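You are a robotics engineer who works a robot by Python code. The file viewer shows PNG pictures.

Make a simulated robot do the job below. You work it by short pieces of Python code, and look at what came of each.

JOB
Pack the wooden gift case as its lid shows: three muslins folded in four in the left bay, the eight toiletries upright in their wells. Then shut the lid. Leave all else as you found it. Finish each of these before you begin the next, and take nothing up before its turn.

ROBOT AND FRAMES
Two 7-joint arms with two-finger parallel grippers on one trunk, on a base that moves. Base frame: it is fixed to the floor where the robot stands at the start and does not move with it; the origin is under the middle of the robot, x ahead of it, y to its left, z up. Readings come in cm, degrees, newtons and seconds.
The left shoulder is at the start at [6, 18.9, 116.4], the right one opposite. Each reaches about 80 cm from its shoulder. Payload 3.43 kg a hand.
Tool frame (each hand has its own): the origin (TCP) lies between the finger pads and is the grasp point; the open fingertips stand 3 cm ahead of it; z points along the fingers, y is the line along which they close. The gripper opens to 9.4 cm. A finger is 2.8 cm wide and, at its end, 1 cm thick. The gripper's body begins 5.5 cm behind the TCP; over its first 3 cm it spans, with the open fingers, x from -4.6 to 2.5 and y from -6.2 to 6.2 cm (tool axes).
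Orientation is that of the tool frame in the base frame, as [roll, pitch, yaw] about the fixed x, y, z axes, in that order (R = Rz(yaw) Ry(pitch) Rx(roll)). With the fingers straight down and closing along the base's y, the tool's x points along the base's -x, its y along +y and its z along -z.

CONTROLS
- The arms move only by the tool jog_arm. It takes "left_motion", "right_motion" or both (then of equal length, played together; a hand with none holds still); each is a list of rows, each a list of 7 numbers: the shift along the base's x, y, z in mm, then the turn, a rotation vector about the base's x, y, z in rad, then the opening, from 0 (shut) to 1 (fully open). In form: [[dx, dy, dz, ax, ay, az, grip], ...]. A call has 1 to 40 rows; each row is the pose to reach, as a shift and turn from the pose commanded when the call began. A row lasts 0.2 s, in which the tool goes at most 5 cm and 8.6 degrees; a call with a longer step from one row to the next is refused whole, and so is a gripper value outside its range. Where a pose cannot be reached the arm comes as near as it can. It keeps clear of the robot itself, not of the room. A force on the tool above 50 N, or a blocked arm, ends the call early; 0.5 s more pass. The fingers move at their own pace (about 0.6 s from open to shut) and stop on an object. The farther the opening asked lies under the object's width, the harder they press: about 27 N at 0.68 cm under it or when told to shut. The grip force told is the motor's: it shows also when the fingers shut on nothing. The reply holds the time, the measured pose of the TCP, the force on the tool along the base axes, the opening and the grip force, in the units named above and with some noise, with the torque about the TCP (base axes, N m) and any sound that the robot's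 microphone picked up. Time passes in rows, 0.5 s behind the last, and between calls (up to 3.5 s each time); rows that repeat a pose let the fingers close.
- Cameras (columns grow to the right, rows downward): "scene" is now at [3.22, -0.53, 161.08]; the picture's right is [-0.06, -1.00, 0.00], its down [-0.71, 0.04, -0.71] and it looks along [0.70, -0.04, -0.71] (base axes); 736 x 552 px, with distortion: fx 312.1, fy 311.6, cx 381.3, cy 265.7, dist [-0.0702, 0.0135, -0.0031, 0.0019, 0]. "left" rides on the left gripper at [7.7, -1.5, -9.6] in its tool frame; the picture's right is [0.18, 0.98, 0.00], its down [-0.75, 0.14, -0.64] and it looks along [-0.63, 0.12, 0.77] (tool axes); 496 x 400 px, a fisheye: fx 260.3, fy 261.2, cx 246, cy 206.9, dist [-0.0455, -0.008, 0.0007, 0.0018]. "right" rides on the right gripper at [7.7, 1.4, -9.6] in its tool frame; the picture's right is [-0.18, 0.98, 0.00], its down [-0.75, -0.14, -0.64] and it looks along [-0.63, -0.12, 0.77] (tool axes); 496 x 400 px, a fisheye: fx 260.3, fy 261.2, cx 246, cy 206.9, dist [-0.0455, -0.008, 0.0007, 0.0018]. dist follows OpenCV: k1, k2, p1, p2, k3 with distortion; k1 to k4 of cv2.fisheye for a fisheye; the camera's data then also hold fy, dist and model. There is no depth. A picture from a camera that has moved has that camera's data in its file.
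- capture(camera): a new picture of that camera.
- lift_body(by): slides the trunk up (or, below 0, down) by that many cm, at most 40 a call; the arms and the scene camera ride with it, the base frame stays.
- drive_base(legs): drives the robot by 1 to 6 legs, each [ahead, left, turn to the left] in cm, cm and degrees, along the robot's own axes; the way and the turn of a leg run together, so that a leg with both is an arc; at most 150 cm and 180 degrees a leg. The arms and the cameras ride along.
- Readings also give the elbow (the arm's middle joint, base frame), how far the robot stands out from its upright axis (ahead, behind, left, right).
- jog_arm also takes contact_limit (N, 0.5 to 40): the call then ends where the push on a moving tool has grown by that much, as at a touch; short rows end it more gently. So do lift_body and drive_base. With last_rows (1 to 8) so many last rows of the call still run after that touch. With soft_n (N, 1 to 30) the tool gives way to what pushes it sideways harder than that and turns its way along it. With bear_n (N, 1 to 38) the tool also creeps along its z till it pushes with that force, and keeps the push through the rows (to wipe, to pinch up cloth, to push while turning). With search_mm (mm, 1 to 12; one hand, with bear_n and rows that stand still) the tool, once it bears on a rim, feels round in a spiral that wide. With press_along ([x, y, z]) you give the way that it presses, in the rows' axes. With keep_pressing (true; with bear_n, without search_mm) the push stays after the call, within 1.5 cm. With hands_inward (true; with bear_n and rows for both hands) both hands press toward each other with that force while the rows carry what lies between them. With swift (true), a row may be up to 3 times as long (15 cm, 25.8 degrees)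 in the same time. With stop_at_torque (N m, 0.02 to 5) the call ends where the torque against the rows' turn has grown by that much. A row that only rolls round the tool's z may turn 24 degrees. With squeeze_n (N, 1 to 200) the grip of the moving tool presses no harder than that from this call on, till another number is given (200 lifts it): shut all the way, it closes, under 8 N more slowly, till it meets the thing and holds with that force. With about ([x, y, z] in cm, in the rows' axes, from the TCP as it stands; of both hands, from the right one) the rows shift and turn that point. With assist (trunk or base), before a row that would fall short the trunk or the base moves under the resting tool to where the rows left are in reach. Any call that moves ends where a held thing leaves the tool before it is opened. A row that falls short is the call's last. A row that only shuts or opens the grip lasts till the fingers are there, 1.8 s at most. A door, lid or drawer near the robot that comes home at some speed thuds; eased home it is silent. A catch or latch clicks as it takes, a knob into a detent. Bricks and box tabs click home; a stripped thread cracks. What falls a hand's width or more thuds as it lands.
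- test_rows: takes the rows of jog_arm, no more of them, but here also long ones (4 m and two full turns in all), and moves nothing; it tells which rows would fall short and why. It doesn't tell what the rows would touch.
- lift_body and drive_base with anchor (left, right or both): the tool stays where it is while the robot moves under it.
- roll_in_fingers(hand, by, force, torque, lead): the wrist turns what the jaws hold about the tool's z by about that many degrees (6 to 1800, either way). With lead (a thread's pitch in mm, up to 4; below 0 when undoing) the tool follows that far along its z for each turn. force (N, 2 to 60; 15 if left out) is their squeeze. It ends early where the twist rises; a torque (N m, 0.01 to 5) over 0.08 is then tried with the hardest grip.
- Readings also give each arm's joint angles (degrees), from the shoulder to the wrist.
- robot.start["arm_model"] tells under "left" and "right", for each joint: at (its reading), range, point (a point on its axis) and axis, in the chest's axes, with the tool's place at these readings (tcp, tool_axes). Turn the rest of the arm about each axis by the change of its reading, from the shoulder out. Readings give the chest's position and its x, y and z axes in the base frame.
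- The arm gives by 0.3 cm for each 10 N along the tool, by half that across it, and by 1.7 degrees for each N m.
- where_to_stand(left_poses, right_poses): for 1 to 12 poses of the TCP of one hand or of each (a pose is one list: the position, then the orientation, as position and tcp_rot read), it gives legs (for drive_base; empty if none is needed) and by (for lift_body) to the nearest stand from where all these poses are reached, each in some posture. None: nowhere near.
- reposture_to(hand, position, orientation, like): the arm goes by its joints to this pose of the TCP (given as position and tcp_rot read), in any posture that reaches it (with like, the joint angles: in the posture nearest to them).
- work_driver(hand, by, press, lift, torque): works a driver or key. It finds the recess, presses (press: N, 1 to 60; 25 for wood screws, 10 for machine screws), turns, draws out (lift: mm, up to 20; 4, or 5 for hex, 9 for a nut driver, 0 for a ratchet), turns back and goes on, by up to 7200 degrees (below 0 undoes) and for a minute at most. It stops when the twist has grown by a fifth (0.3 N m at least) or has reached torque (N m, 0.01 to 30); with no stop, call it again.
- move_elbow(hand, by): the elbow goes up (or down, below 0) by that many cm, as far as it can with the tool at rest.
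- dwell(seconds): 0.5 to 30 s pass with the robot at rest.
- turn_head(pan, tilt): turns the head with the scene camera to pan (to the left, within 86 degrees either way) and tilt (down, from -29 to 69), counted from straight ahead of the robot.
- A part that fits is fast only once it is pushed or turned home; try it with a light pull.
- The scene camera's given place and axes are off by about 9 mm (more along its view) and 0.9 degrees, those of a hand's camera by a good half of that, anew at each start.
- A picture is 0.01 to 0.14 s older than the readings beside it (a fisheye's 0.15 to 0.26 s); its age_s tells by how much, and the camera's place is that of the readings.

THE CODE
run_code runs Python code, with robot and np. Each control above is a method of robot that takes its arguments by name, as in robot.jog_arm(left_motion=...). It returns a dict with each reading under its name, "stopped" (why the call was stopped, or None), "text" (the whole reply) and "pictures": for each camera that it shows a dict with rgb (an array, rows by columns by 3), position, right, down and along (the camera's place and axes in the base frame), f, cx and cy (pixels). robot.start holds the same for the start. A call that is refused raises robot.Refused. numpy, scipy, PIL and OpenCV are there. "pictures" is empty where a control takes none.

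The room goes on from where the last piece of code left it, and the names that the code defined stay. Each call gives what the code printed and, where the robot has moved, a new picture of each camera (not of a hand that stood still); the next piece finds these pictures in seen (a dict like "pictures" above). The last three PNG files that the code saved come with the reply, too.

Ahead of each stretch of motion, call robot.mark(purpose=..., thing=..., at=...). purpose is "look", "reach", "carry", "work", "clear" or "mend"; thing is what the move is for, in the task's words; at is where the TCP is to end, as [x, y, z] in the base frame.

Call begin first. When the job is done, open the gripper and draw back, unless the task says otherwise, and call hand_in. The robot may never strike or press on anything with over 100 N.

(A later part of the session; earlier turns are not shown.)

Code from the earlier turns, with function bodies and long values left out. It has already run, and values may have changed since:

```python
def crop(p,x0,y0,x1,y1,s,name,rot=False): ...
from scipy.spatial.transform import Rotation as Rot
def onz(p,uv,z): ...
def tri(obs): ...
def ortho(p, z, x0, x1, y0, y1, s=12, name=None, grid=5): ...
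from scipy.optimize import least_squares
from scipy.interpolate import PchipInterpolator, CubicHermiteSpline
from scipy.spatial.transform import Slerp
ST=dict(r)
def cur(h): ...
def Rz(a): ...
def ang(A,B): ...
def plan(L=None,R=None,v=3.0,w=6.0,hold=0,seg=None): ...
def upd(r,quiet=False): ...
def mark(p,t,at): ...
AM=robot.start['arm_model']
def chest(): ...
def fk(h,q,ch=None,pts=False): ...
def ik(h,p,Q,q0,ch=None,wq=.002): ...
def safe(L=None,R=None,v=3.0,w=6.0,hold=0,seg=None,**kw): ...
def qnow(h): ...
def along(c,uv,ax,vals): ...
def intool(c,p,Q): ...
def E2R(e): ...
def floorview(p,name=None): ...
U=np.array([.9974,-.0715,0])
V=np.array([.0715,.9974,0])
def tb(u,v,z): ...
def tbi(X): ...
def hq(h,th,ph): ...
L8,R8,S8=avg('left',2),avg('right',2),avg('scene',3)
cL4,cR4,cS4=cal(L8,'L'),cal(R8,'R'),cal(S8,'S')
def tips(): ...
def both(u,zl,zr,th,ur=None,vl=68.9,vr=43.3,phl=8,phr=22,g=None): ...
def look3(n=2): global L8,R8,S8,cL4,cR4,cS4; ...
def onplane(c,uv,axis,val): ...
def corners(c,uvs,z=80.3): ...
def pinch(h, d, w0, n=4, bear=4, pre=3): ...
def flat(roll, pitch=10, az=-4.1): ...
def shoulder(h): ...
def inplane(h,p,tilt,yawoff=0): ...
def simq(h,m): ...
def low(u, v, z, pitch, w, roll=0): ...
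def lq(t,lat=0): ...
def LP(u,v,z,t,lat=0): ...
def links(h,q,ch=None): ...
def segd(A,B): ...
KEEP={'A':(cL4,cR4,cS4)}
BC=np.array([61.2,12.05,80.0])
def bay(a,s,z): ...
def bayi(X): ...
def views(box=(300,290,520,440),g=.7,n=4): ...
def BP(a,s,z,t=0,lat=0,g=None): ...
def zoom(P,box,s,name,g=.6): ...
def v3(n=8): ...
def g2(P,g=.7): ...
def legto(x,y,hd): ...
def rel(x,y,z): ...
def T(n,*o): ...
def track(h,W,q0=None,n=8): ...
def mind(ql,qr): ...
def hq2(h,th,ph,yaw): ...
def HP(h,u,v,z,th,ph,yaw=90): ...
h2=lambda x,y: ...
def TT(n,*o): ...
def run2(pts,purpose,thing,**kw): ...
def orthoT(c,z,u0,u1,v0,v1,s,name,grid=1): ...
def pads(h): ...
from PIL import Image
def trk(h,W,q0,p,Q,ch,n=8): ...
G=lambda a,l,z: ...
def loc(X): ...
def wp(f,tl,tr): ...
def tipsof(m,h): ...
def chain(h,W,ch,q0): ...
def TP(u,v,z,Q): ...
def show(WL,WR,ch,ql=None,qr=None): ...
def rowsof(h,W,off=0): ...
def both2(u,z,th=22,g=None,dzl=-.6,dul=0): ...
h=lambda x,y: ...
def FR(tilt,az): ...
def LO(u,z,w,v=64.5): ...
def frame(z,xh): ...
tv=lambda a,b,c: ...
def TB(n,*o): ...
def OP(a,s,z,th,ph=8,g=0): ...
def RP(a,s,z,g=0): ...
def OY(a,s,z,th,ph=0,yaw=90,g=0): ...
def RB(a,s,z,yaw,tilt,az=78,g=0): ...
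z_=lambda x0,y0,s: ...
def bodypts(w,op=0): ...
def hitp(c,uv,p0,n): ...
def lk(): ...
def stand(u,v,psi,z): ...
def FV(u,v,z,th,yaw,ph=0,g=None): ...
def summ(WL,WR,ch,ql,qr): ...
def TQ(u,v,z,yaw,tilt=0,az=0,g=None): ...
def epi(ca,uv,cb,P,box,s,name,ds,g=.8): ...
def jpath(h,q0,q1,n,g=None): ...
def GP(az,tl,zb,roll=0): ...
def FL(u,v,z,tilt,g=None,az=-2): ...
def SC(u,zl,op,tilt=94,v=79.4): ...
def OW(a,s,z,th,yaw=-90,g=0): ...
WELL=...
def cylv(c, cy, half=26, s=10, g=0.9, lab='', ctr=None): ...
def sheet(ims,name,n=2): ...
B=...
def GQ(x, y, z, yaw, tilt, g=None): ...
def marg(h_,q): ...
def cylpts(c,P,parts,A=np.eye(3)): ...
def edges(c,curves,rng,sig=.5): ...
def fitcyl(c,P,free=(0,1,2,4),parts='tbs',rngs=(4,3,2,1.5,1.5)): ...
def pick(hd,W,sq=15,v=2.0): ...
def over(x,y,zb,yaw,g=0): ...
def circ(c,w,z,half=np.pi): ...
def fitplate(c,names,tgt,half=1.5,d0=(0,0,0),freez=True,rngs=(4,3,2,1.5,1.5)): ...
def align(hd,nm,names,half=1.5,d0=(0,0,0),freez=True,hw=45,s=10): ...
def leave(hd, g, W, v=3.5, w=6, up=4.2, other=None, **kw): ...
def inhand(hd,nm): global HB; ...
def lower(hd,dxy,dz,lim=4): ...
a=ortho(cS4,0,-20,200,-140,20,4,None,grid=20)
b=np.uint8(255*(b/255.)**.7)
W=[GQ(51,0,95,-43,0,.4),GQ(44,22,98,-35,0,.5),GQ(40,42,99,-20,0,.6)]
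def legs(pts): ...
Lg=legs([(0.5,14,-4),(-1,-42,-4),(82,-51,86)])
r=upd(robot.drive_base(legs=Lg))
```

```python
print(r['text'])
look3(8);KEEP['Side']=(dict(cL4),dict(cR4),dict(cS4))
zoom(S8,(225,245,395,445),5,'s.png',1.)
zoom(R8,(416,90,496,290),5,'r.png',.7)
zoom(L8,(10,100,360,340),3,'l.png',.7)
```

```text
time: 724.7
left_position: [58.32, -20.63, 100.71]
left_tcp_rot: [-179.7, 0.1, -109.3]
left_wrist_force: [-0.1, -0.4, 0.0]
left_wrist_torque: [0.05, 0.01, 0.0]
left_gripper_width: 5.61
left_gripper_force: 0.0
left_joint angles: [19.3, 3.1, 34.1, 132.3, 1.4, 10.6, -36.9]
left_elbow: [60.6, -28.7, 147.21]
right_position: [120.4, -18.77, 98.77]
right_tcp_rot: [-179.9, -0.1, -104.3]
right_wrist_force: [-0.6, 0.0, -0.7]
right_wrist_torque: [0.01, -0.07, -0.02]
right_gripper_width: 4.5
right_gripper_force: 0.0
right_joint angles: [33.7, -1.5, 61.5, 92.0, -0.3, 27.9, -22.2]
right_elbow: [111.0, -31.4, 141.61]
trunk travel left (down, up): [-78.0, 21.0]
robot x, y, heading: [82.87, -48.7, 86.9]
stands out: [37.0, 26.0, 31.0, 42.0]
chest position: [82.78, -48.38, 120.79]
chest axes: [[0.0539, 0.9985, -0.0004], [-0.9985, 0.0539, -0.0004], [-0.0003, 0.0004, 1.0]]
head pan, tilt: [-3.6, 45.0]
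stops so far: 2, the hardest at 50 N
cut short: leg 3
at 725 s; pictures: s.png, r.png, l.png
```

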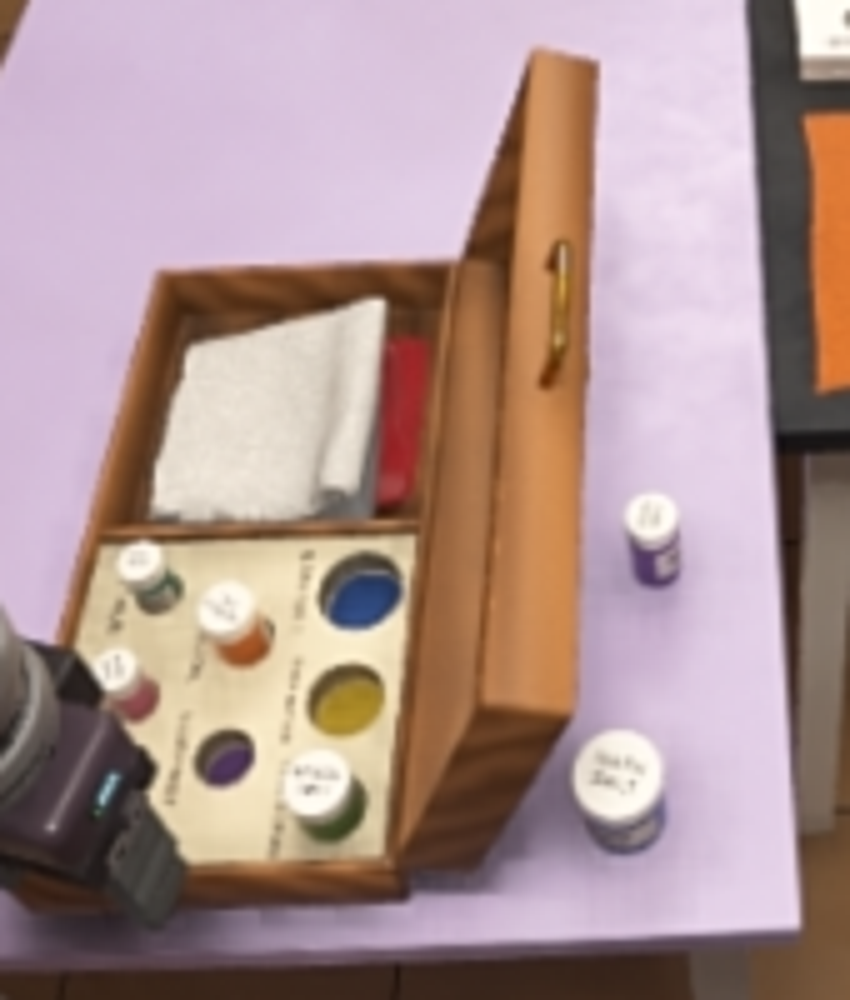

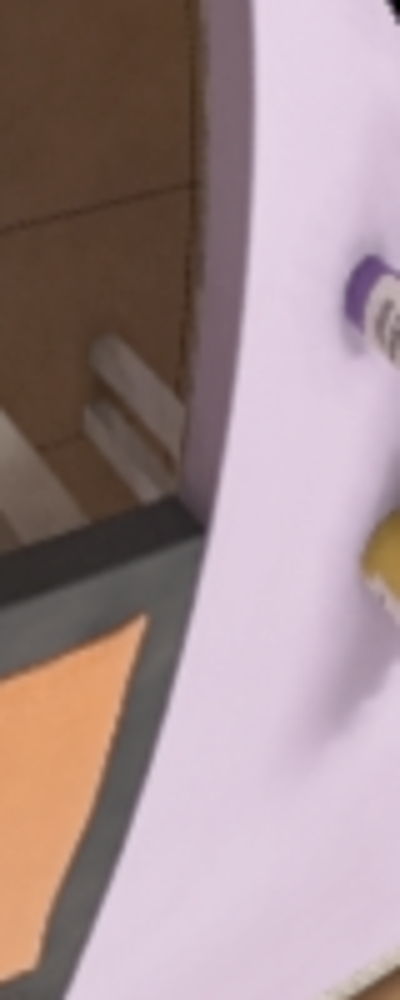

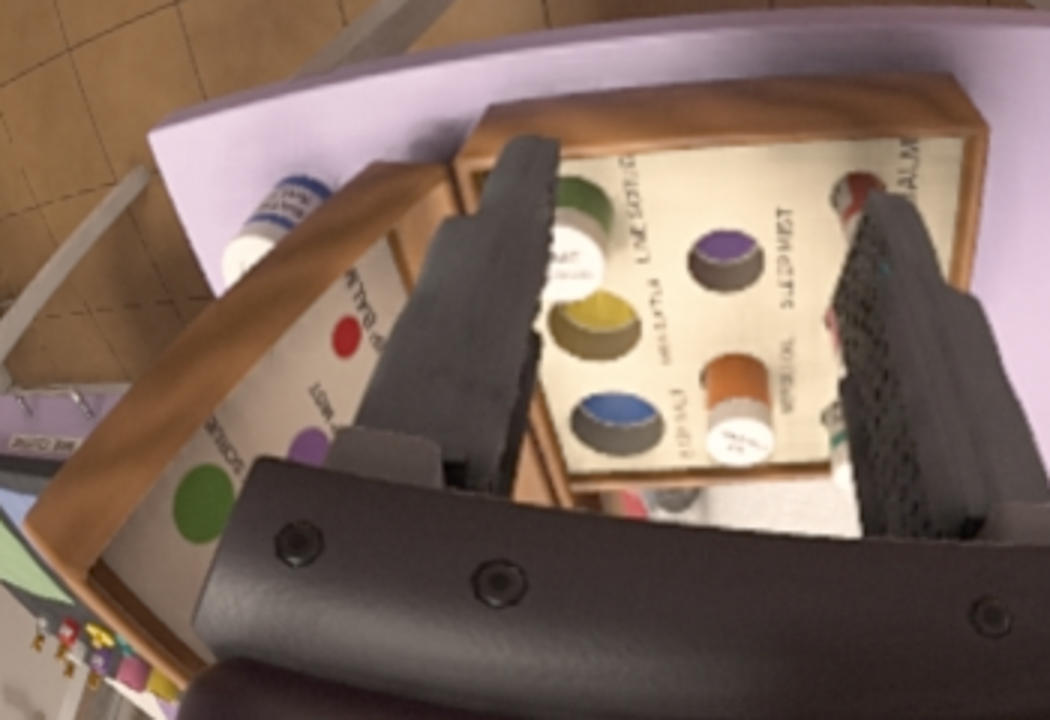

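```python
zs=z_(225,245,5);zl=z_(10,100,3);zr=z_(416,90,5)
print('S plate',fitplate(cS4,['yellow','purple'],'blue',np.pi,(0,0,0),False,rngs=(4,3,2,1.5)))
print('L plate',fitplate(cL4,['purple'],'blue',np.pi,(0,0,0),True,rngs=(5,4,3,2,1.5)))
print('leg foot',onz(cL4,(188,68),0),onz(cL4,(308,62),0),'corner',onz(cS4,zs(800,928),80),onz(cL4,zl(150,135),80))
for nm,s in (('blue',(618,773)),('purple',(652,515))):
    X=np.ravel(onz(cS4,zs(*s),85.7));F,e=fitcyl(cS4,[X[0],X[1],2.25 if nm=='blue' else 1.49,80,85.7],rngs=(2,1.5,1.5,1));print(nm,F,e);B[nm]=F
print('R purple foot',onz(cR4,zr(352,292),80),'yellow foot',onz(cR4,zr(366,560),80))
for nm,s,l in (('rimTopNear',(483,708),(30,522)),('hinge',(392,866),(452,163)),('lidBackBot',(478,866),(372,163))):
    X,e=tri([(cS4,zs(*s)),(cL4,zl(*l))]);print(nm,X,bayi(X),e)
for nm,s in (('topBackNear',(571,712)),('topBackFar',(597,63)),('rimTopFar',(535,48)),('h1',(547,382)),('h2',(557,362)),('h3',(565,247))):
    print(nm,[bayi(np.ravel(onz(cS4,zs(*s),z))) for z in (102.5,104.5,106.2)])
sheet([cylv(cS4,[B['blue']],20,12),cylv(cS4,[B['purple']],20,12)],'a.png')
```

```text
S plate (array([ 0.1 , -0.27,  0.  ]), np.float64(0.1), array([66.08, -1.65]), array([66.1 , -1.59]), np.float64(84.3))
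L plate (array([-0.31,  0.  ,  0.06]), np.float64(0.11), array([65.67, -1.38]), array([65.68, -1.36]), np.float64(84.36))
leg foot [ 83.60375213 -16.30730493   0.        ] [ 33.4212082  -11.64269328   0.        ] corner [ 88.46497734 -21.09367228  80.        ] [ 87.74026214 -20.49766426  80.        ]
blue [79.96, -14.11, 2.24, 80.0, 85.52] 0.1
purple [82.77, 0.34, 1.45, 80.0, 85.91] 0.1
R purple foot [82.77069722  0.49863905 80.        ] yellow foot [78.01541012 15.81695369 80.        ]
rimTopNear [ 75.85 -18.55 103.75] [16.8 38.6 23.8] [array([0.9, 2.5]), array([3. , 5.9])]
hinge [ 68.53 -17.12  85.05] [ 9.4 37.7  5. ] [array([-0.2, -0.8]), array([-0.5, -1.6])]
lidBackBot [ 72.61 -17.21  83.75] [13.5 37.5  3.8] [array([-0.1, -0.5]), array([-0.2, -0.9])]
topBackNear [array([20. , 37.9, 22.5]), array([20.2, 38.7, 24.5]), array([20.4, 39.5, 26.2])]
topBackFar [array([20.1, -0.8, 22.5]), array([20.3,  1.3, 24.5]), array([20.5,  3.1, 26.2])]
rimTopFar [array([16.4, -2.3, 22.5]), array([16.8, -0.1, 24.5]), array([17.1,  1.7, 26.2])]
h1 [array([18.3, 21.4, 22.5]), array([18.6, 22.7, 24.5]), array([18.8, 23.9, 26.2])]
h2 [array([18.7, 20.2, 22.5]), array([19. , 21.6, 24.5]), array([19.2, 22.8, 26.2])]
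h3 [array([18.8, 12.9, 22.5]), array([19.1, 14.6, 24.5]), array([19.3, 16. , 26.2])]
at 725 s; pictures: a.png
```

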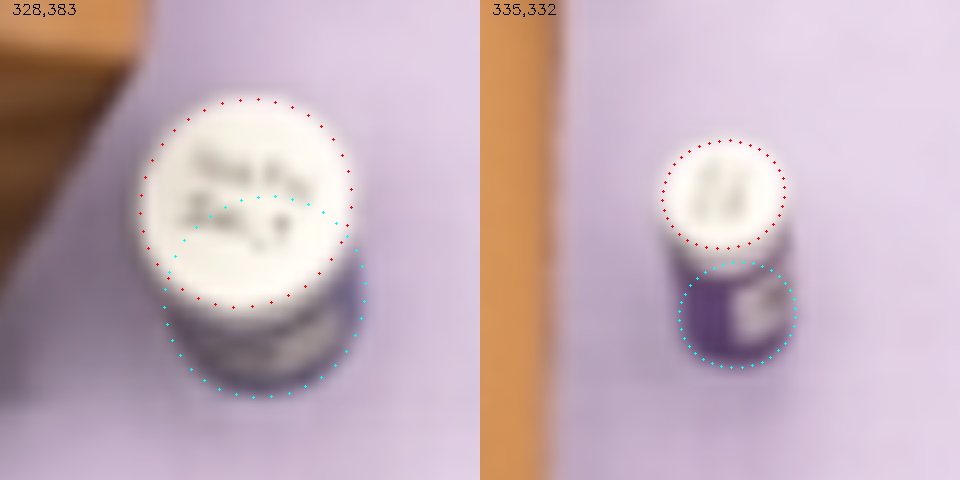

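```python
P=links('right',qnow('right'));print(P.round(1),np.linalg.norm(np.diff(P,axis=0),axis=1).round(1),cur('right')[0])
print(links('left',qnow('left')).round(1))
zoom(S8,(130,270,290,470),5,'s.png',.7)
```

```text
[[102.  -43.5 110.8]
 [102.  -43.6 120.8]
 [101.7 -43.9 136.7]
 [111.  -31.5 141.6]
 [115.3 -25.8 135.6]
 [120.4 -18.9 119.4]
 [120.5 -18.9 112.4]
 [120.5 -18.9 104.4]] [10.  15.9 16.2  9.3 18.4  7.   8. ] [120.4  -18.77  98.77]
[[ 64.3 -41.5 110.8]
 [ 64.3 -41.5 120.8]
 [ 64.  -40.7 136.7]
 [ 60.6 -28.8 147.2]
 [ 59.2 -24.  139.4]
 [ 58.3 -20.8 121.3]
 [ 58.3 -20.8 114.3]
 [ 58.3 -20.8 106.3]]
at 725 s; pictures: s.png
```

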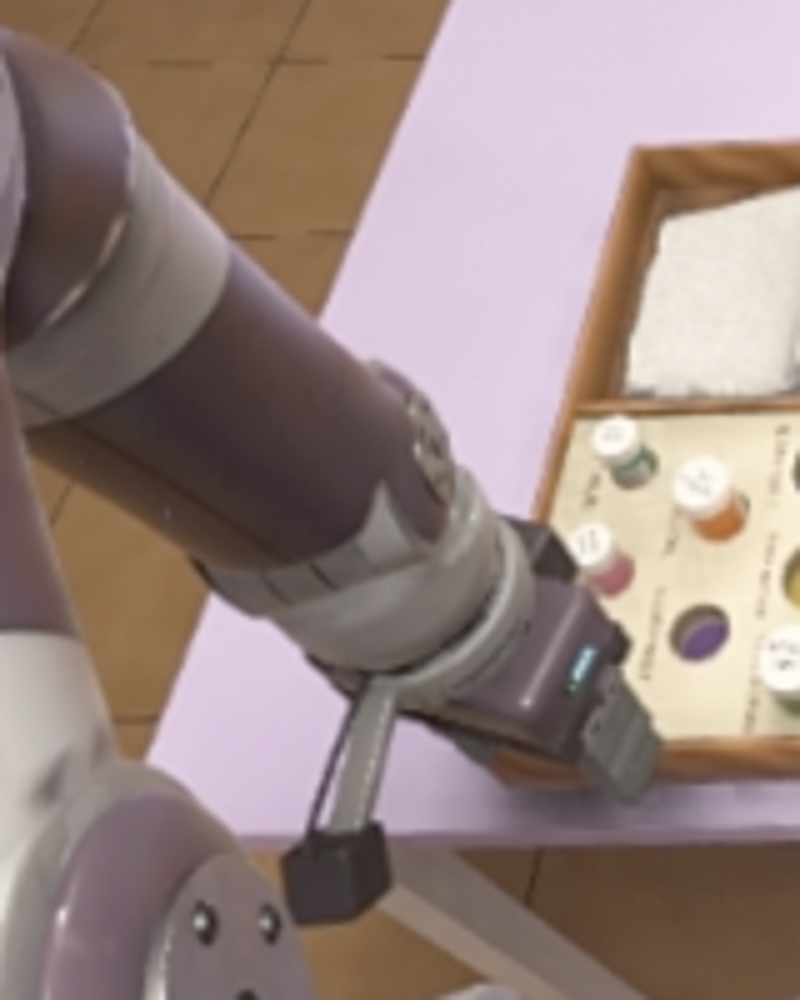

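```python
def bayv(X): d=np.atleast_2d(X)-BC;return np.c_[d@U,9.15-d@V,d[:,2]]
def boxd(P,lo,hi):
    q=np.maximum(np.array(lo)-P,P-np.array(hi));return np.linalg.norm(np.maximum(q,0),axis=1)+np.minimum(q.max(1),0)
HA,HZ=9.4,5.3
def lidf(Pb,al=110.5):
    a=np.radians(al);er=np.array([-np.cos(a),np.sin(a)]);en=np.array([np.sin(a),np.cos(a)]);d=Pb[:,[0,2]]-[HA,HZ]
    return np.c_[d@er,Pb[:,1],d@en]   # along the lid from the hinge, s, height over the rim
def lidp(r,s,n,al):
    a=np.radians(al);return bay(HA-r*np.cos(a)+n*np.sin(a),s,HZ+r*np.sin(a)+n*np.cos(a))
def lidd(Pb,al=110.5,handle=True):
    L=lidf(Pb,al);bs=[((0,-.9,3.3),(20.3,37.7,4.2)),((0,-.9,0),(.9,37.7,4.2)),((19.4,-.9,0),(20.3,37.7,4.2)),((0,-.9,0),(20.3,0,4.2)),((0,36.8,0),(20.3,37.7,4.2))]
    if handle: bs.append(((20,14.5,1.3),(23.4,22.1,2.2)))
    return np.min([boxd(L,*b) for b in bs],0)
def cased(Pb):
    bs=[((-10.6,-.9,0),(9.4,37.7,4.3)),((-10.6,-.9,0),(-9.7,37.7,5.4)),((8.5,-.9,0),(9.4,37.7,5.4)),((-10.6,36.8,0),(9.4,37.7,5.4)),((-10.6,18.3,0),(9.4,19,5.4)),((-10.6,-.9,0),(9.4,0,5.4))]
    return np.min([boxd(Pb,*b) for b in bs],0)
def cyld(X,c):
    q=np.c_[np.hypot(X[:,0]-c[0],X[:,1]-c[1])-c[2],X[:,2]-c[3]];return np.linalg.norm(np.maximum(q,0),axis=1)+np.minimum(q.max(1),0)
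def grid3(xs,ys,zs): return np.array(np.meshgrid(xs,ys,zs)).reshape(3,-1).T
def handpts(hd,w):
    l=np.linspace;sg=-1 if hd=='left' else 1;o={}
    f=[]
    for z,t in ((3.2,.8),(2.5,1.),(1.2,1.1),(1.1,1.6),(-1,1.8),(-3,2.1),(-5.5,2.4)):
        for s_ in (-1,1): f.append(grid3([-1.4,0,1.4],s_*(w/2+np.array([0,t])),[z]))
    o['fing']=np.vstack(f);o['body']=grid3(l(-4.6,2.5,6),l(-6.2,6.2,11),l(-5.5,-8.5,3))
    o['up']=grid3(l(-4.6,3.5,5),l(-5.5,5.5,7),l(-8.5,-12,3))
    a=l(0,6.28,17);o['wrist']=np.vstack([np.c_[5.3*np.cos(a),5.3*np.sin(a),np.full(17,z)] for z in l(-13.5,-25.5,7)])
    o['cam']=np.vstack([grid3(l(6.3,10.3,3),sg*1.4+l(-2,2,3),l(-8.3,-12.3,3)),grid3([5,6.5],sg+l(-1,1,2),[-13.5,-11.5])]);return o
INW={k:(*WELL[k][:2],B[k][2],82.1+B[k][4]-80) for k in ('lip','lime','neroli','mint','rose')}
B['yellow']=[78.4,17.3,1.97,80,85.5]
ONT={k:(B[k][0],B[k][1],B[k][2],B[k][4]) for k in ('blue','purple','yellow')}
def clear(hd,pose,w,skip=(),q=None,ch=None,al=110.5,handle=True,held=None):
    p,Q=pose[:2];o={k:v@Q.T+p for k,v in handpts(hd,w).items()};rad={k:0 for k in o}
    if q is not None:
        P=fk(hd,q,ch,pts=True);o['fore']=P[3]+np.linspace(0,1,12)[:,None]*(P[5]-P[3]);rad['fore']=5.5
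    if held is not None: o['held']=held@Q.T+p;rad['held']=0
    res=[]
    for k,X in o.items():
        Pb=bayv(X);ds={'lid':lidd(Pb,al,handle),'case':cased(Pb),'table':Pb[:,2]}
        for n,c in {**INW,**ONT}.items():
            if n not in skip: ds[n]=cyld(X,c)
        res+=[(round(float(d.min()-rad[k]),1),k,n) for n,d in ds.items()]
    return sorted(res)[:3]
for nm,ts in (('blue',(20,25,30,35)),('purple',(10,15,20,25)),('yellow',(35,40,45,50))):
    b=B[nm];w=WELL[nm]
    for t in ts:
        zg=b[4]-(.6 if nm!='purple' else 1.0)
        print(nm,t,'pick',[(az,clear('right',GQ(b[0],b[1],zg,az,t),2*b[2]+1.6,(nm,))[0]) for az in (176,165,150)])
        print('     place',[(az,clear('right',GQ(w[0],w[1],zg+2.1,az,t),2*b[2]+.8,(nm,))[0]) for az in ((45,65,85) if nm!='purple' else (90,130,176))])
```

```text
blue 20 pick [(176, (1.0, 'wrist', 'lid')), (165, (1.0, 'up', 'lid')), (150, (-0.1, 'body', 'lid'))]
     place [(45, (0.2, 'fing', 'lid')), (65, (-0.1, 'fing', 'case')), (85, (-0.2, 'fing', 'case'))]
blue 25 pick [(176, (2.3, 'wrist', 'lid')), (165, (1.8, 'body', 'lid')), (150, (0.5, 'body', 'lid'))]
     place [(45, (0.3, 'fing', 'lid')), (65, (-0.2, 'fing', 'case')), (85, (-0.2, 'fing', 'case'))]
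blue 30 pick [(176, (3.0, 'fing', 'table')), (165, (2.4, 'body', 'lid')), (150, (1.2, 'body', 'lid'))]
     place [(45, (0.4, 'fing', 'case')), (65, (-0.3, 'fing', 'case')), (85, (-0.2, 'fing', 'case'))]
blue 35 pick [(176, (3.0, 'fing', 'table')), (165, (3.0, 'fing', 'table')), (150, (1.9, 'body', 'lid'))]
     place [(45, (0.4, 'fing', 'case')), (65, (-0.3, 'fing', 'case')), (85, (-0.2, 'fing', 'case'))]
purple 10 pick [(176, (-0.1, 'wrist', 'lid')), (165, (-0.1, 'wrist', 'lid')), (150, (-0.3, 'body', 'lid'))]
     place [(90, (1.1, 'fing', 'case')), (130, (1.1, 'fing', 'case')), (176, (1.1, 'fing', 'case'))]
purple 15 pick [(176, (1.3, 'wrist', 'lid')), (165, (1.2, 'up', 'lid')), (150, (-0.0, 'up', 'lid'))]
     place [(90, (1.0, 'fing', 'case')), (130, (1.0, 'fing', 'case')), (176, (1.0, 'fing', 'case'))]
purple 20 pick [(176, (2.6, 'wrist', 'lid')), (165, (2.3, 'body', 'lid')), (150, (0.9, 'body', 'lid'))]
     place [(90, (0.9, 'fing', 'case')), (130, (0.9, 'fing', 'case')), (176, (0.9, 'fing', 'case'))]
purple 25 pick [(176, (3.0, 'fing', 'table')), (165, (3.0, 'body', 'lid')), (150, (1.6, 'body', 'lid'))]
     place [(90, (0.8, 'fing', 'case')), (130, (0.8, 'fing', 'case')), (176, (0.8, 'fing', 'case'))]
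yellow 35 pick [(176, (0.2, 'body', 'lid')), (165, (-0.4, 'body', 'lid')), (150, (-0.4, 'body', 'lid'))]
     place [(45, (0.5, 'fing', 'case')), (65, (-0.1, 'fing', 'case')), (85, (-0.3, 'fing', 'case'))]
yellow 40 pick [(176, (0.9, 'body', 'lid')), (165, (-0.2, 'body', 'lid')), (150, (-0.4, 'body', 'lid'))]
     place [(45, (0.5, 'fing', 'case')), (65, (-0.2, 'fing', 'case')), (85, (-0.4, 'fing', 'case'))]
yellow 45 pick [(176, (1.0, 'fing', 'lid')), (165, (0.4, 'fing', 'lid')), (150, (-0.4, 'body', 'lid'))]
     place [(45, (0.4, 'fing', 'case')), (65, (-0.2, 'fing', 'case')), (85, (-0.4, 'fing', 'case'))]
yellow 50 pick [(176, (0.9, 'fing', 'lid')), (165, (0.3, 'fing', 'lid')), (150, (-0.3, 'body', 'lid'))]
     place [(45, (0.2, 'cam', 'case')), (65, (-0.3, 'fing', 'case')), (85, (-0.4, 'fing', 'case'))]
at 725 s; pictures: none, as the robot has not moved
```

```python
def stand2(x,y,hd,z): return (np.array([x,y,z])+Rz(hd)@[.32,.1,0],Rz(hd))
def iks(hd,pose,ch,br):
    best=None
    for q5 in (-90,0,90):
      for q2,q3 in ((20,50),(60,20)):
        lo,hi=np.array(AM[hd]['range']).T;lo=lo.copy();hi=hi.copy()
        if br>0: lo[5]=0
        else: hi[5]=0
        p,Q=pose[:2];mid=(lo+hi)/2;sp=(hi-lo)/2
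        def f(q):
            a,A=fk(hd,q,ch);return np.r_[a-p,np.degrees(Rot.from_matrix(A@Q.T).as_rotvec())*.5,((q-mid)/sp)**3*.15]
        s=least_squares(f,np.array([0,q2,q3,80,q5,30*br,-q5*.8]),bounds=(lo,hi),max_nfev=40);e=np.linalg.norm(s.fun[:6])
        if best is None or s.cost<best[0]: best=(s.cost,s.x.round(0).astype(int),round(float(e),1))
        if e<.05: return best[1],best[2]
    return best[1],best[2]
def poses(azb=55,azy=50,azp=150):
    b,p_,y=B['blue'],B['purple'],B['yellow']
    return dict(bp=GQ(b[0],b[1],85.5,170,25),bw=GQ(*WELL['blue'][:2],91,azb,25),pp=GQ(p_[0],p_[1],85,170,20),pw=GQ(*WELL['purple'][:2],91,azp,20),yp=GQ(y[0],y[1],85.3,178,42),yw=GQ(*WELL['yellow'][:2],91,azy,42))
import time;t0=time.time()
for hd in ('right','left'):
    for k,ps in poses().items():
        print(hd,k,iks(hd,ps,chest(),1),iks(hd,ps,chest(),-1))
print(time.time()-t0)
```

```text
right bp (array([ -28,   18,   77,   70,   91,   20, -144]), 0.0) (array([-28,  43,  33, 104, -55, -25,   0]), 0.0)
right bw (array([-53,  74,  -1,  59, -33,  51, 107]), 0.0) (array([-53,  70,   8,  53, 148, -52, -74]), 0.0)
right pp (array([-18,  44,  54,  48,  38,  30, -97]), 0.0) (array([ -18,   64,    8,   85, -127,  -23,   66]), 0.0)
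right pw (array([-54,  43,  39,  59,  10,  19, -18]), 0.0) (array([ -54,   63,   -3,   89, -164,  -12,  156]), 0.0)
right yp (array([ -12,  103,  -12,   30,   50,   55, -105]), 4.0) (array([ -12,  108,  -12,   20, -133,  -61,   80]), 3.7)
right yw (array([-64,  78, -12,  78, -51,  55, 138]), 2.0) (array([-65,  70,  11,  56, 133, -63, -48]), 0.0)
left bp (array([-41,  29,  67,  64, -33,  40, 153]), 0.0) (array([-41,  57,  10, 106, 134, -29, -11]), 0.0)
left bw (array([  10,   13,   69,   77,   84,   16, -122]), 0.0) (array([ 10,  36,  28, 107, -57, -19,  17]), 0.0)
left pp (array([-30,  67,  11,  70, -27,  43, 134]), 0.0) (array([-30,  68,   8,  72, 153, -43, -45]), 0.0)
left pw (array([  0,   6,  69,  91, -76,  18, 138]), 0.0) (array([  0,  28,  36, 114,  69, -19,  -5]), 0.0)
left yp (array([-21,  92, -12,  54, -43,  55, 136]), 9.9) (array([-23, 106, -12,  20, 142, -80, -57]), 6.9)
left yw (array([  23,    6,   81,   88,  114,   39, -172]), 0.0) (array([ 23,  28,  50, 109, -54, -46,  -8]), 0.0)
2.0861856937408447
at 725 s; pictures: none, as the robot has not moved
```

```python
zoom(L8,(80,0,340,120),4,'l.png',.55);zoom(R8,(240,0,460,110),4,'r.png',.55)
b=np.array(ST['robot x, y, heading'])
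for z in (20,25,30,35):
    print(z,[ (Rz(-b[2])@(np.ravel(onz(cL4,u,z))-[b[0],b[1],z]))[:2].round(0).tolist() for u in ((107,3),(112,45),(130,60),(170,53),(215,42),(227,28),(226,2))])
```

```text
20 [[-5.0, -21.0], [13.0, -21.0], [22.0, -15.0], [23.0, 0.0], [22.0, 16.0], [17.0, 21.0], [7.0, 21.0]]
25 [[-4.0, -18.0], [13.0, -19.0], [21.0, -13.0], [23.0, 2.0], [22.0, 17.0], [17.0, 21.0], [8.0, 22.0]]
30 [[-3.0, -15.0], [14.0, -16.0], [21.0, -11.0], [22.0, 3.0], [22.0, 17.0], [18.0, 21.0], [9.0, 22.0]]
35 [[-1.0, -13.0], [14.0, -13.0], [21.0, -8.0], [22.0, 5.0], [21.0, 18.0], [18.0, 22.0], [9.0, 22.0]]
at 725 s; pictures: l.png, r.png
```

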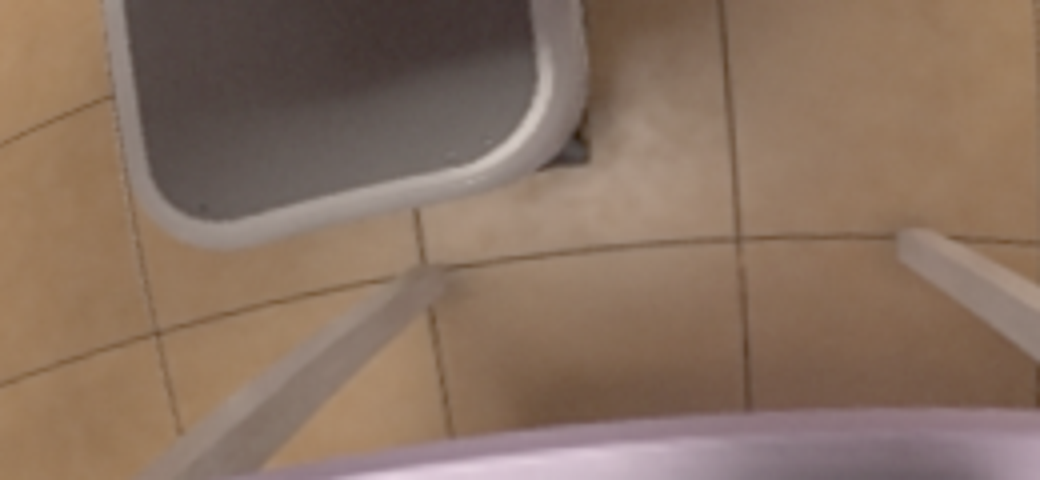

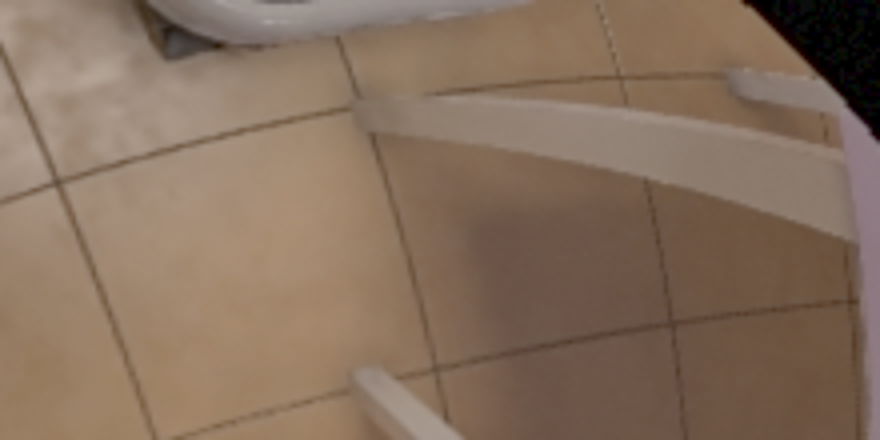

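```python
for az in (60,70,80,90):
    print(az,clear('right',GQ(*WELL['yellow'][:2],87.8,az,42),4.7,('yellow',)),clear('right',GQ(*WELL['blue'][:2],87.7,az,25),5.3,('blue',)))
for st in ((85,-47,110,121),(85,-47,110,128),(88,-46,118,124),(82,-47,105,121),(95,-43,122,124)):
    ch=stand2(*st);print(st)
    for k,ps in poses(75,78,150).items():
        print('  ',k,*iks('right',ps,ch,1))
```

```text
60 [(0.4, 'fing', 'case'), (0.9, 'fing', 'lid'), (1.6, 'fing', 'lime')] [(0.4, 'fing', 'case'), (0.7, 'fing', 'lid'), (1.9, 'fing', 'neroli')]
70 [(0.4, 'fing', 'case'), (0.8, 'fing', 'lid'), (1.8, 'body', 'lid')] [(0.4, 'fing', 'case'), (0.6, 'fing', 'lid'), (1.3, 'fing', 'neroli')]
80 [(0.4, 'fing', 'case'), (0.7, 'fing', 'lid'), (1.0, 'body', 'lid')] [(0.4, 'fing', 'case'), (0.5, 'fing', 'lid'), (0.8, 'fing', 'neroli')]
90 [(0.0, 'body', 'lid'), (0.4, 'fing', 'case'), (0.4, 'up', 'lid')] [(0.4, 'fing', 'case'), (0.4, 'fing', 'lid'), (0.5, 'fing', 'neroli')]
(85, -47, 110, 121)
   bp [ -11    4   89   82  123   23 -172] 0.0
   bw [-37  35  55  52 -42  37 105] 0.0
   pp [   3   28   68   65   60   21 -120] 0.0
   pw [-39  25  63  60   2  13  -2] 0.0
   yp [  12   84    2   53   59   50 -124] 0.0
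   yw [-52  34  59  59 -67  46 140] 0.0
(85, -47, 110, 128)
   bp [ -10   21   95   62  123   23 -172] 0.8
   bw [-37  48  55  43 -46  34 110] 0.0
   pp [   3   41   71   50   66   20 -126] 0.0
   pw [-39  35  70  44   2  11  -3] 0.0
   yp [  12  102   -4   37   56   52 -119] 0.0
   yw [-52  46  63  45 -69  46 143] 0.0
(88, -46, 118, 124)
   bp [  -9    8   95   75  130   23 -172] 1.1
   bw [-33  38  58  49 -43  37 111] 0.0
   pp [   8   29   74   62   74   18 -132] 0.0
   pw [-36  28  68  53  -6  11  10] 0.0
   yp [  18   80   14   52   65   46 -131] 0.0
   yw [-49  41  56  58 -66  47 145] 0.0
(82, -47, 105, 121)
   bp [ -10    6   88   83  117   23 -172] 0.0
   bw [-39  33  57  53 -43  35 104] 0.0
   pp [   2   29   66   63   56   22 -119] 0.0
   pw [-41  23  65  61   7  12 -11] 0.0
   yp [   9   89   -2   49   56   53 -121] 0.0
   yw [-54  30  65  58 -70  45 141] 0.0
(95, -43, 122, 124)
   bp [ -24    9   95   72  149   21 -172] 0.6
   bw [-37  52  35  56 -40  41 115] 0.0
   pp [  -1   26   77   62   87   15 -132] 0.0
   pw [-40  38  55  51 -14  16  25] 0.0
   yp [  14   67   41   38   70   42 -127] 0.0
   yw [-51  68   7  80 -61  50 146] 0.0
at 725 s; pictures: none, as the robot has not moved
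```

```python
def dense(W,p0,Q0,step=2.,astep=6.):
    Pp=np.array([p0]+[w[0] for w in W]);Qs=[Q0]+[w[1] for w in W]
    d=np.array([max(np.linalg.norm(Pp[i+1]-Pp[i])/3.,ang(Qs[i+1],Qs[i])/6.,1) for i in range(len(W))]);t=np.r_[0,np.cumsum(d)]
    ts=np.linspace(0,t[-1],int(t[-1]*1.3)+2)
    ps=PchipInterpolator(t,Pp)(ts) if len(W)>1 else Pp[0]+np.outer(ts/t[-1],Pp[1]-Pp[0]);R_=Slerp(t,Rot.from_matrix(Qs))(ts).as_matrix()
    return list(zip(ps,R_))
def heldpts(nm,HBv,Q):
    r=B[nm][2];H=B[nm][4]-80;a=np.linspace(0,6.28,17)
    return np.vstack([np.c_[r*np.cos(a),r*np.sin(a),np.full(17,z)] for z in (0,H/2,H)])@Q+HBv
def chk(hd,W,w,skip=(),start=None,q0=None,ch=None,held=None,every=3,al=110.5):
    ch=ch or chest();p,Q=start[:2] if start is not None else cur(hd);q=qnow(hd) if q0 is None else q0
    D=dense(W,p,Q);worst=(99,)
    for i,ps in enumerate(D):
        q,e=ik(hd,ps[0],ps[1],q,ch);c=clear(hd,ps,w,skip,q,ch,held=held,al=al)[0]
        cam=ch[1].T@(ps[0]+ps[1]@[8.3,0,-10.3]-ch[0]);wr=ch[1].T@(ps[0]-20.6*ps[1][:,2]-ch[0])
        if i%every==0 or i==len(D)-1 or e>.3: print(i,ps[0].round(0),q.astype(int),e,c,'cam',cam[0].round(),'wr',wr[0].round())
        worst=min(worst,c+(i,))
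    print('worst',worst);return q
b=B['blue']
Wa=[GQ(98,-16,95,125,12,.6),GQ(b[0]+2.1,b[1]-.4,90,166,25,.68)]
q=chk('right',Wa,6.4,('blue',));print(robot.test_rows(**plan(R=Wa,v=3.5))['text'])
Pk=GQ(b[0],b[1],85.5,166,25);q=chk('right',[Pk],6.4,('blue',),Wa[-1],q)
HBv=Pk[1].T@(np.array([b[0],b[1],80])-Pk[0]);hp=heldpts('blue',HBv,Pk[1]);w=WELL['blue']
Wc=[GQ(80.5,-15.5,88.5,166,25),GQ(80.5,-22.5,96,164,25),GQ(74,-23.5,101,155,25),GQ(66,-22,101,130,25),GQ(63,-12,98,95,25),GQ(64.5,-3.5,95,72,25),GQ(w[0],w[1],91.3,70,25)]
q=chk('right',Wc,4.5,('blue',),Pk,q,held=hp,every=2)
D=dense(Wa+[Pk]+Wc,*cur('right'));D=D[::2][-39:]
print(robot.test_rows(right_motion=rowsof('right',D))['text'])
```

```text
0 [120. -19.  99.] [ 33  -1  62  92   0  28 -22] 0.0 (15.6, 'fing', 'table') cam 23.0 wr 32.0
3 [114. -18.  99.] [ 24  -8  65  98   6  22 -31] 0.0 (15.2, 'fing', 'table') cam 23.0 wr 31.0
6 [108. -17.  98.] [ 13 -13  69 101  13  18 -41] 0.0 (14.7, 'fing', 'table') cam 23.0 wr 30.0
9 [102. -17.  97.] [  2 -17  76 100  22  15 -50] 0.0 (13.9, 'fing', 'table') cam 24.0 wr 30.0
12 [ 97. -16.  97.] [ -8 -18  80  97  33  13 -65] 0.0 (10.6, 'body', 'lid') cam 25.0 wr 30.0
15 [ 92. -16.  95.] [-15 -18  87  88  48  15 -84] 0.0 (6.6, 'body', 'lid') cam 27.0 wr 30.0
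18 [ 87. -15.  94.] [-21 -16  95  76  55  19 -97] 0.0 (3.9, 'body', 'lid') cam 29.0 wr 31.0
21 [ 83. -15.  92.] [ -25   -5   95   66   66   22 -115] 0.0 (2.0, 'body', 'lid') cam 31.0 wr 32.0
worst (2.0, 'body', 'lid', 21)
every row is in reach
0 [ 83. -15.  92.] [ -25   -5   95   66   66   22 -116] 0.0 (2.0, 'body', 'lid') cam 31.0 wr 32.0
3 [ 81. -14.  87.] [ -28    8   95   55   76   20 -123] 0.0 (1.6, 'body', 'lid') cam 32.0 wr 32.0
worst (1.6, 'body', 'lid', 3)
0 [ 81. -14.  87.] [ -28    8   95   55   76   20 -123] 0.0 (0.0, 'held', 'table') cam 32.0 wr 32.0
2 [ 81. -16.  91.] [ -29   -5   94   69   75   20 -121] 0.0 (1.2, 'body', 'lid') cam 30.0 wr 30.0
4 [ 81. -20.  94.] [ -33  -18   92   84   79   18 -120] 0.0 (0.9, 'body', 'lid') cam 26.0 wr 26.0
6 [ 81. -23.  98.] [ -37  -18   78  102   96   16 -133] 0.0 (2.1, 'body', 'lid') cam 23.0 wr 24.0
8 [ 78. -24. 101.] [ -46  -16   66  109   99   11 -124] 0.0 (1.5, 'fing', 'lid') cam 21.0 wr 22.0
10 [ 74. -24. 103.] [ -55   -9   56  109  104    5 -115] 0.0 (2.1, 'fing', 'lid') cam 19.0 wr 21.0
12 [ 71. -24. 103.] [ -61   -3   53  104  111   -2 -108] 0.0 (3.3, 'fing', 'lid') cam 18.0 wr 19.0
14 [ 68. -23. 103.] [ -66    4   49   99  118   -8 -103] 0.0 (4.5, 'body', 'lid') cam 17.0 wr 19.0
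16 [ 66. -22. 103.] [-68   9  46  95 124 -14 -99] 0.0 (5.3, 'body', 'lid') cam 16.0 wr 19.0
18 [ 65. -20. 102.] [-68  15  44  89 129 -19 -95] 0.0 (5.3, 'body', 'lid') cam 17.0 wr 20.0
20 [ 64. -17. 101.] [-66  22  41  83 133 -24 -93] 0.0 (5.1, 'body', 'lid') cam 19.0 wr 22.0
22 [ 63. -14. 100.] [-64  29  38  76 136 -29 -91] 0.0 (5.2, 'body', 'lid') cam 22.0 wr 25.0
24 [ 63. -11.  99.] [-62  36  34  70 140 -34 -89] 0.0 (4.6, 'held', 'lime') cam 24.0 wr 28.0
26 [64. -7. 98.] [-58  43  30  63 143 -39 -88] 0.0 (3.1, 'held', 'neroli') cam 28.0 wr 31.0
28 [64. -4. 97.] [-56  51  26  55 145 -44 -85] 0.0 (1.7, 'held', 'neroli') cam 32.0 wr 35.0
30 [66. -2. 93.] [-53  58  25  51 144 -43 -84] 0.0 (0.7, 'held', 'case') cam 34.0 wr 37.0
worst (0.0, 'held', 'table', 0)
right hand would fall short: row 18, 19, 20, 21, 22, 23, 24, 25, 26, 27 (row 18: the arm would meet the robot's body; short by 3.1 cm and 8.0 degrees; another posture of the arm reaches the last pose; with assist the robot looks for a place from which the rows are in reach)
at 725 s; pictures: scene
```

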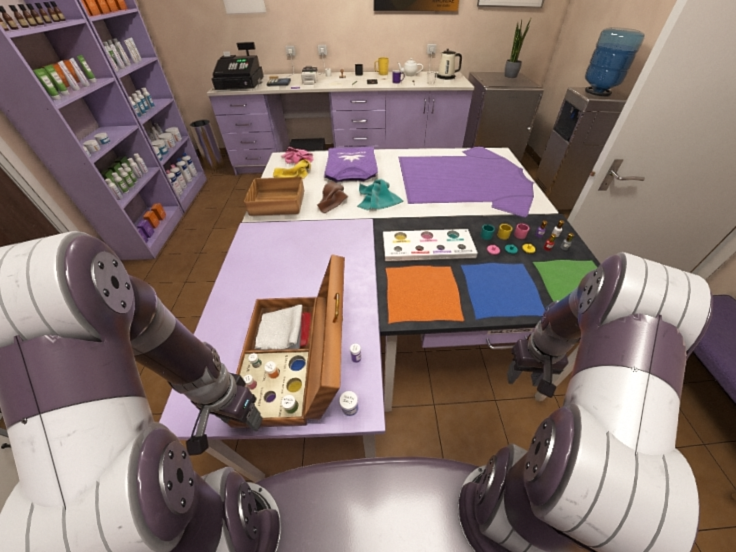

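```python
WL=[GQ(47,-24,100,90,0,.6),GQ(38,-30,100,105,0,.6)]
mark('reach','bath salt',Wa[-1][0])
safe(L=WL,R=Wa,v=3.5,hold=1)
look3(8)
F,e=fitcyl(cR4,B['blue'],rngs=(7,5,4,3,2,1.5));print(F,e)
F2,e=fitcyl(cR4,B['purple'],rngs=(7,5,4,3,2,1.5));print(F2,e)
F3,e=fitcyl(cR4,B['yellow'],rngs=(7,5,4,3,2,1.5));print(F3,e)
sheet([cylv(cR4,[F],50,5,.7),cylv(cR4,[F2],31,8,.7),cylv(cR4,[F3],31,8,.7)],'a.png')
Image.fromarray(np.uint8(255*(R8['rgb']/255.)**.7)).resize((992,800),Image.BICUBIC).save('r.png');crop(S8,280,240,480,440,5,'s.png')
```

```text
left [38.03, -29.97, 101.75] [179.8, -0.2, -75.1] F [-0.1, -0.2, 0.0] w 5.61 0.0 q [69.4, 12.6, 24.9, 122.3, -0.7, 20.2, -50.7]
right [82.78, -14.68, 91.57] [179.8, 25.0, -14.1] F [-0.3, 0.1, -0.7] w 6.3 0.2 q [-24.9, -0.5, 85.6, 74.4, 75.7, 20.9, -126.1]
t 729.1 base [82.88, -48.7, 86.9] stopped None ["left joints allow a turn about the tool's z of: [120.0, -220.0]", "right joints allow a turn about the tool's z of: [360.0, -50.0]", 'stops so far: 2, the hardest at 50 N']
[79.04, -14.37, 2.32, 80.0, 85.44] 0.2
[81.96, 0.17, 1.5, 80.0, 86.03] 0.2
[79.99, 14.29, 0.92, 80.0, 85.54] 0.24
at 729 s; pictures: scene, right, left, a.png, r.png, s.png
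```

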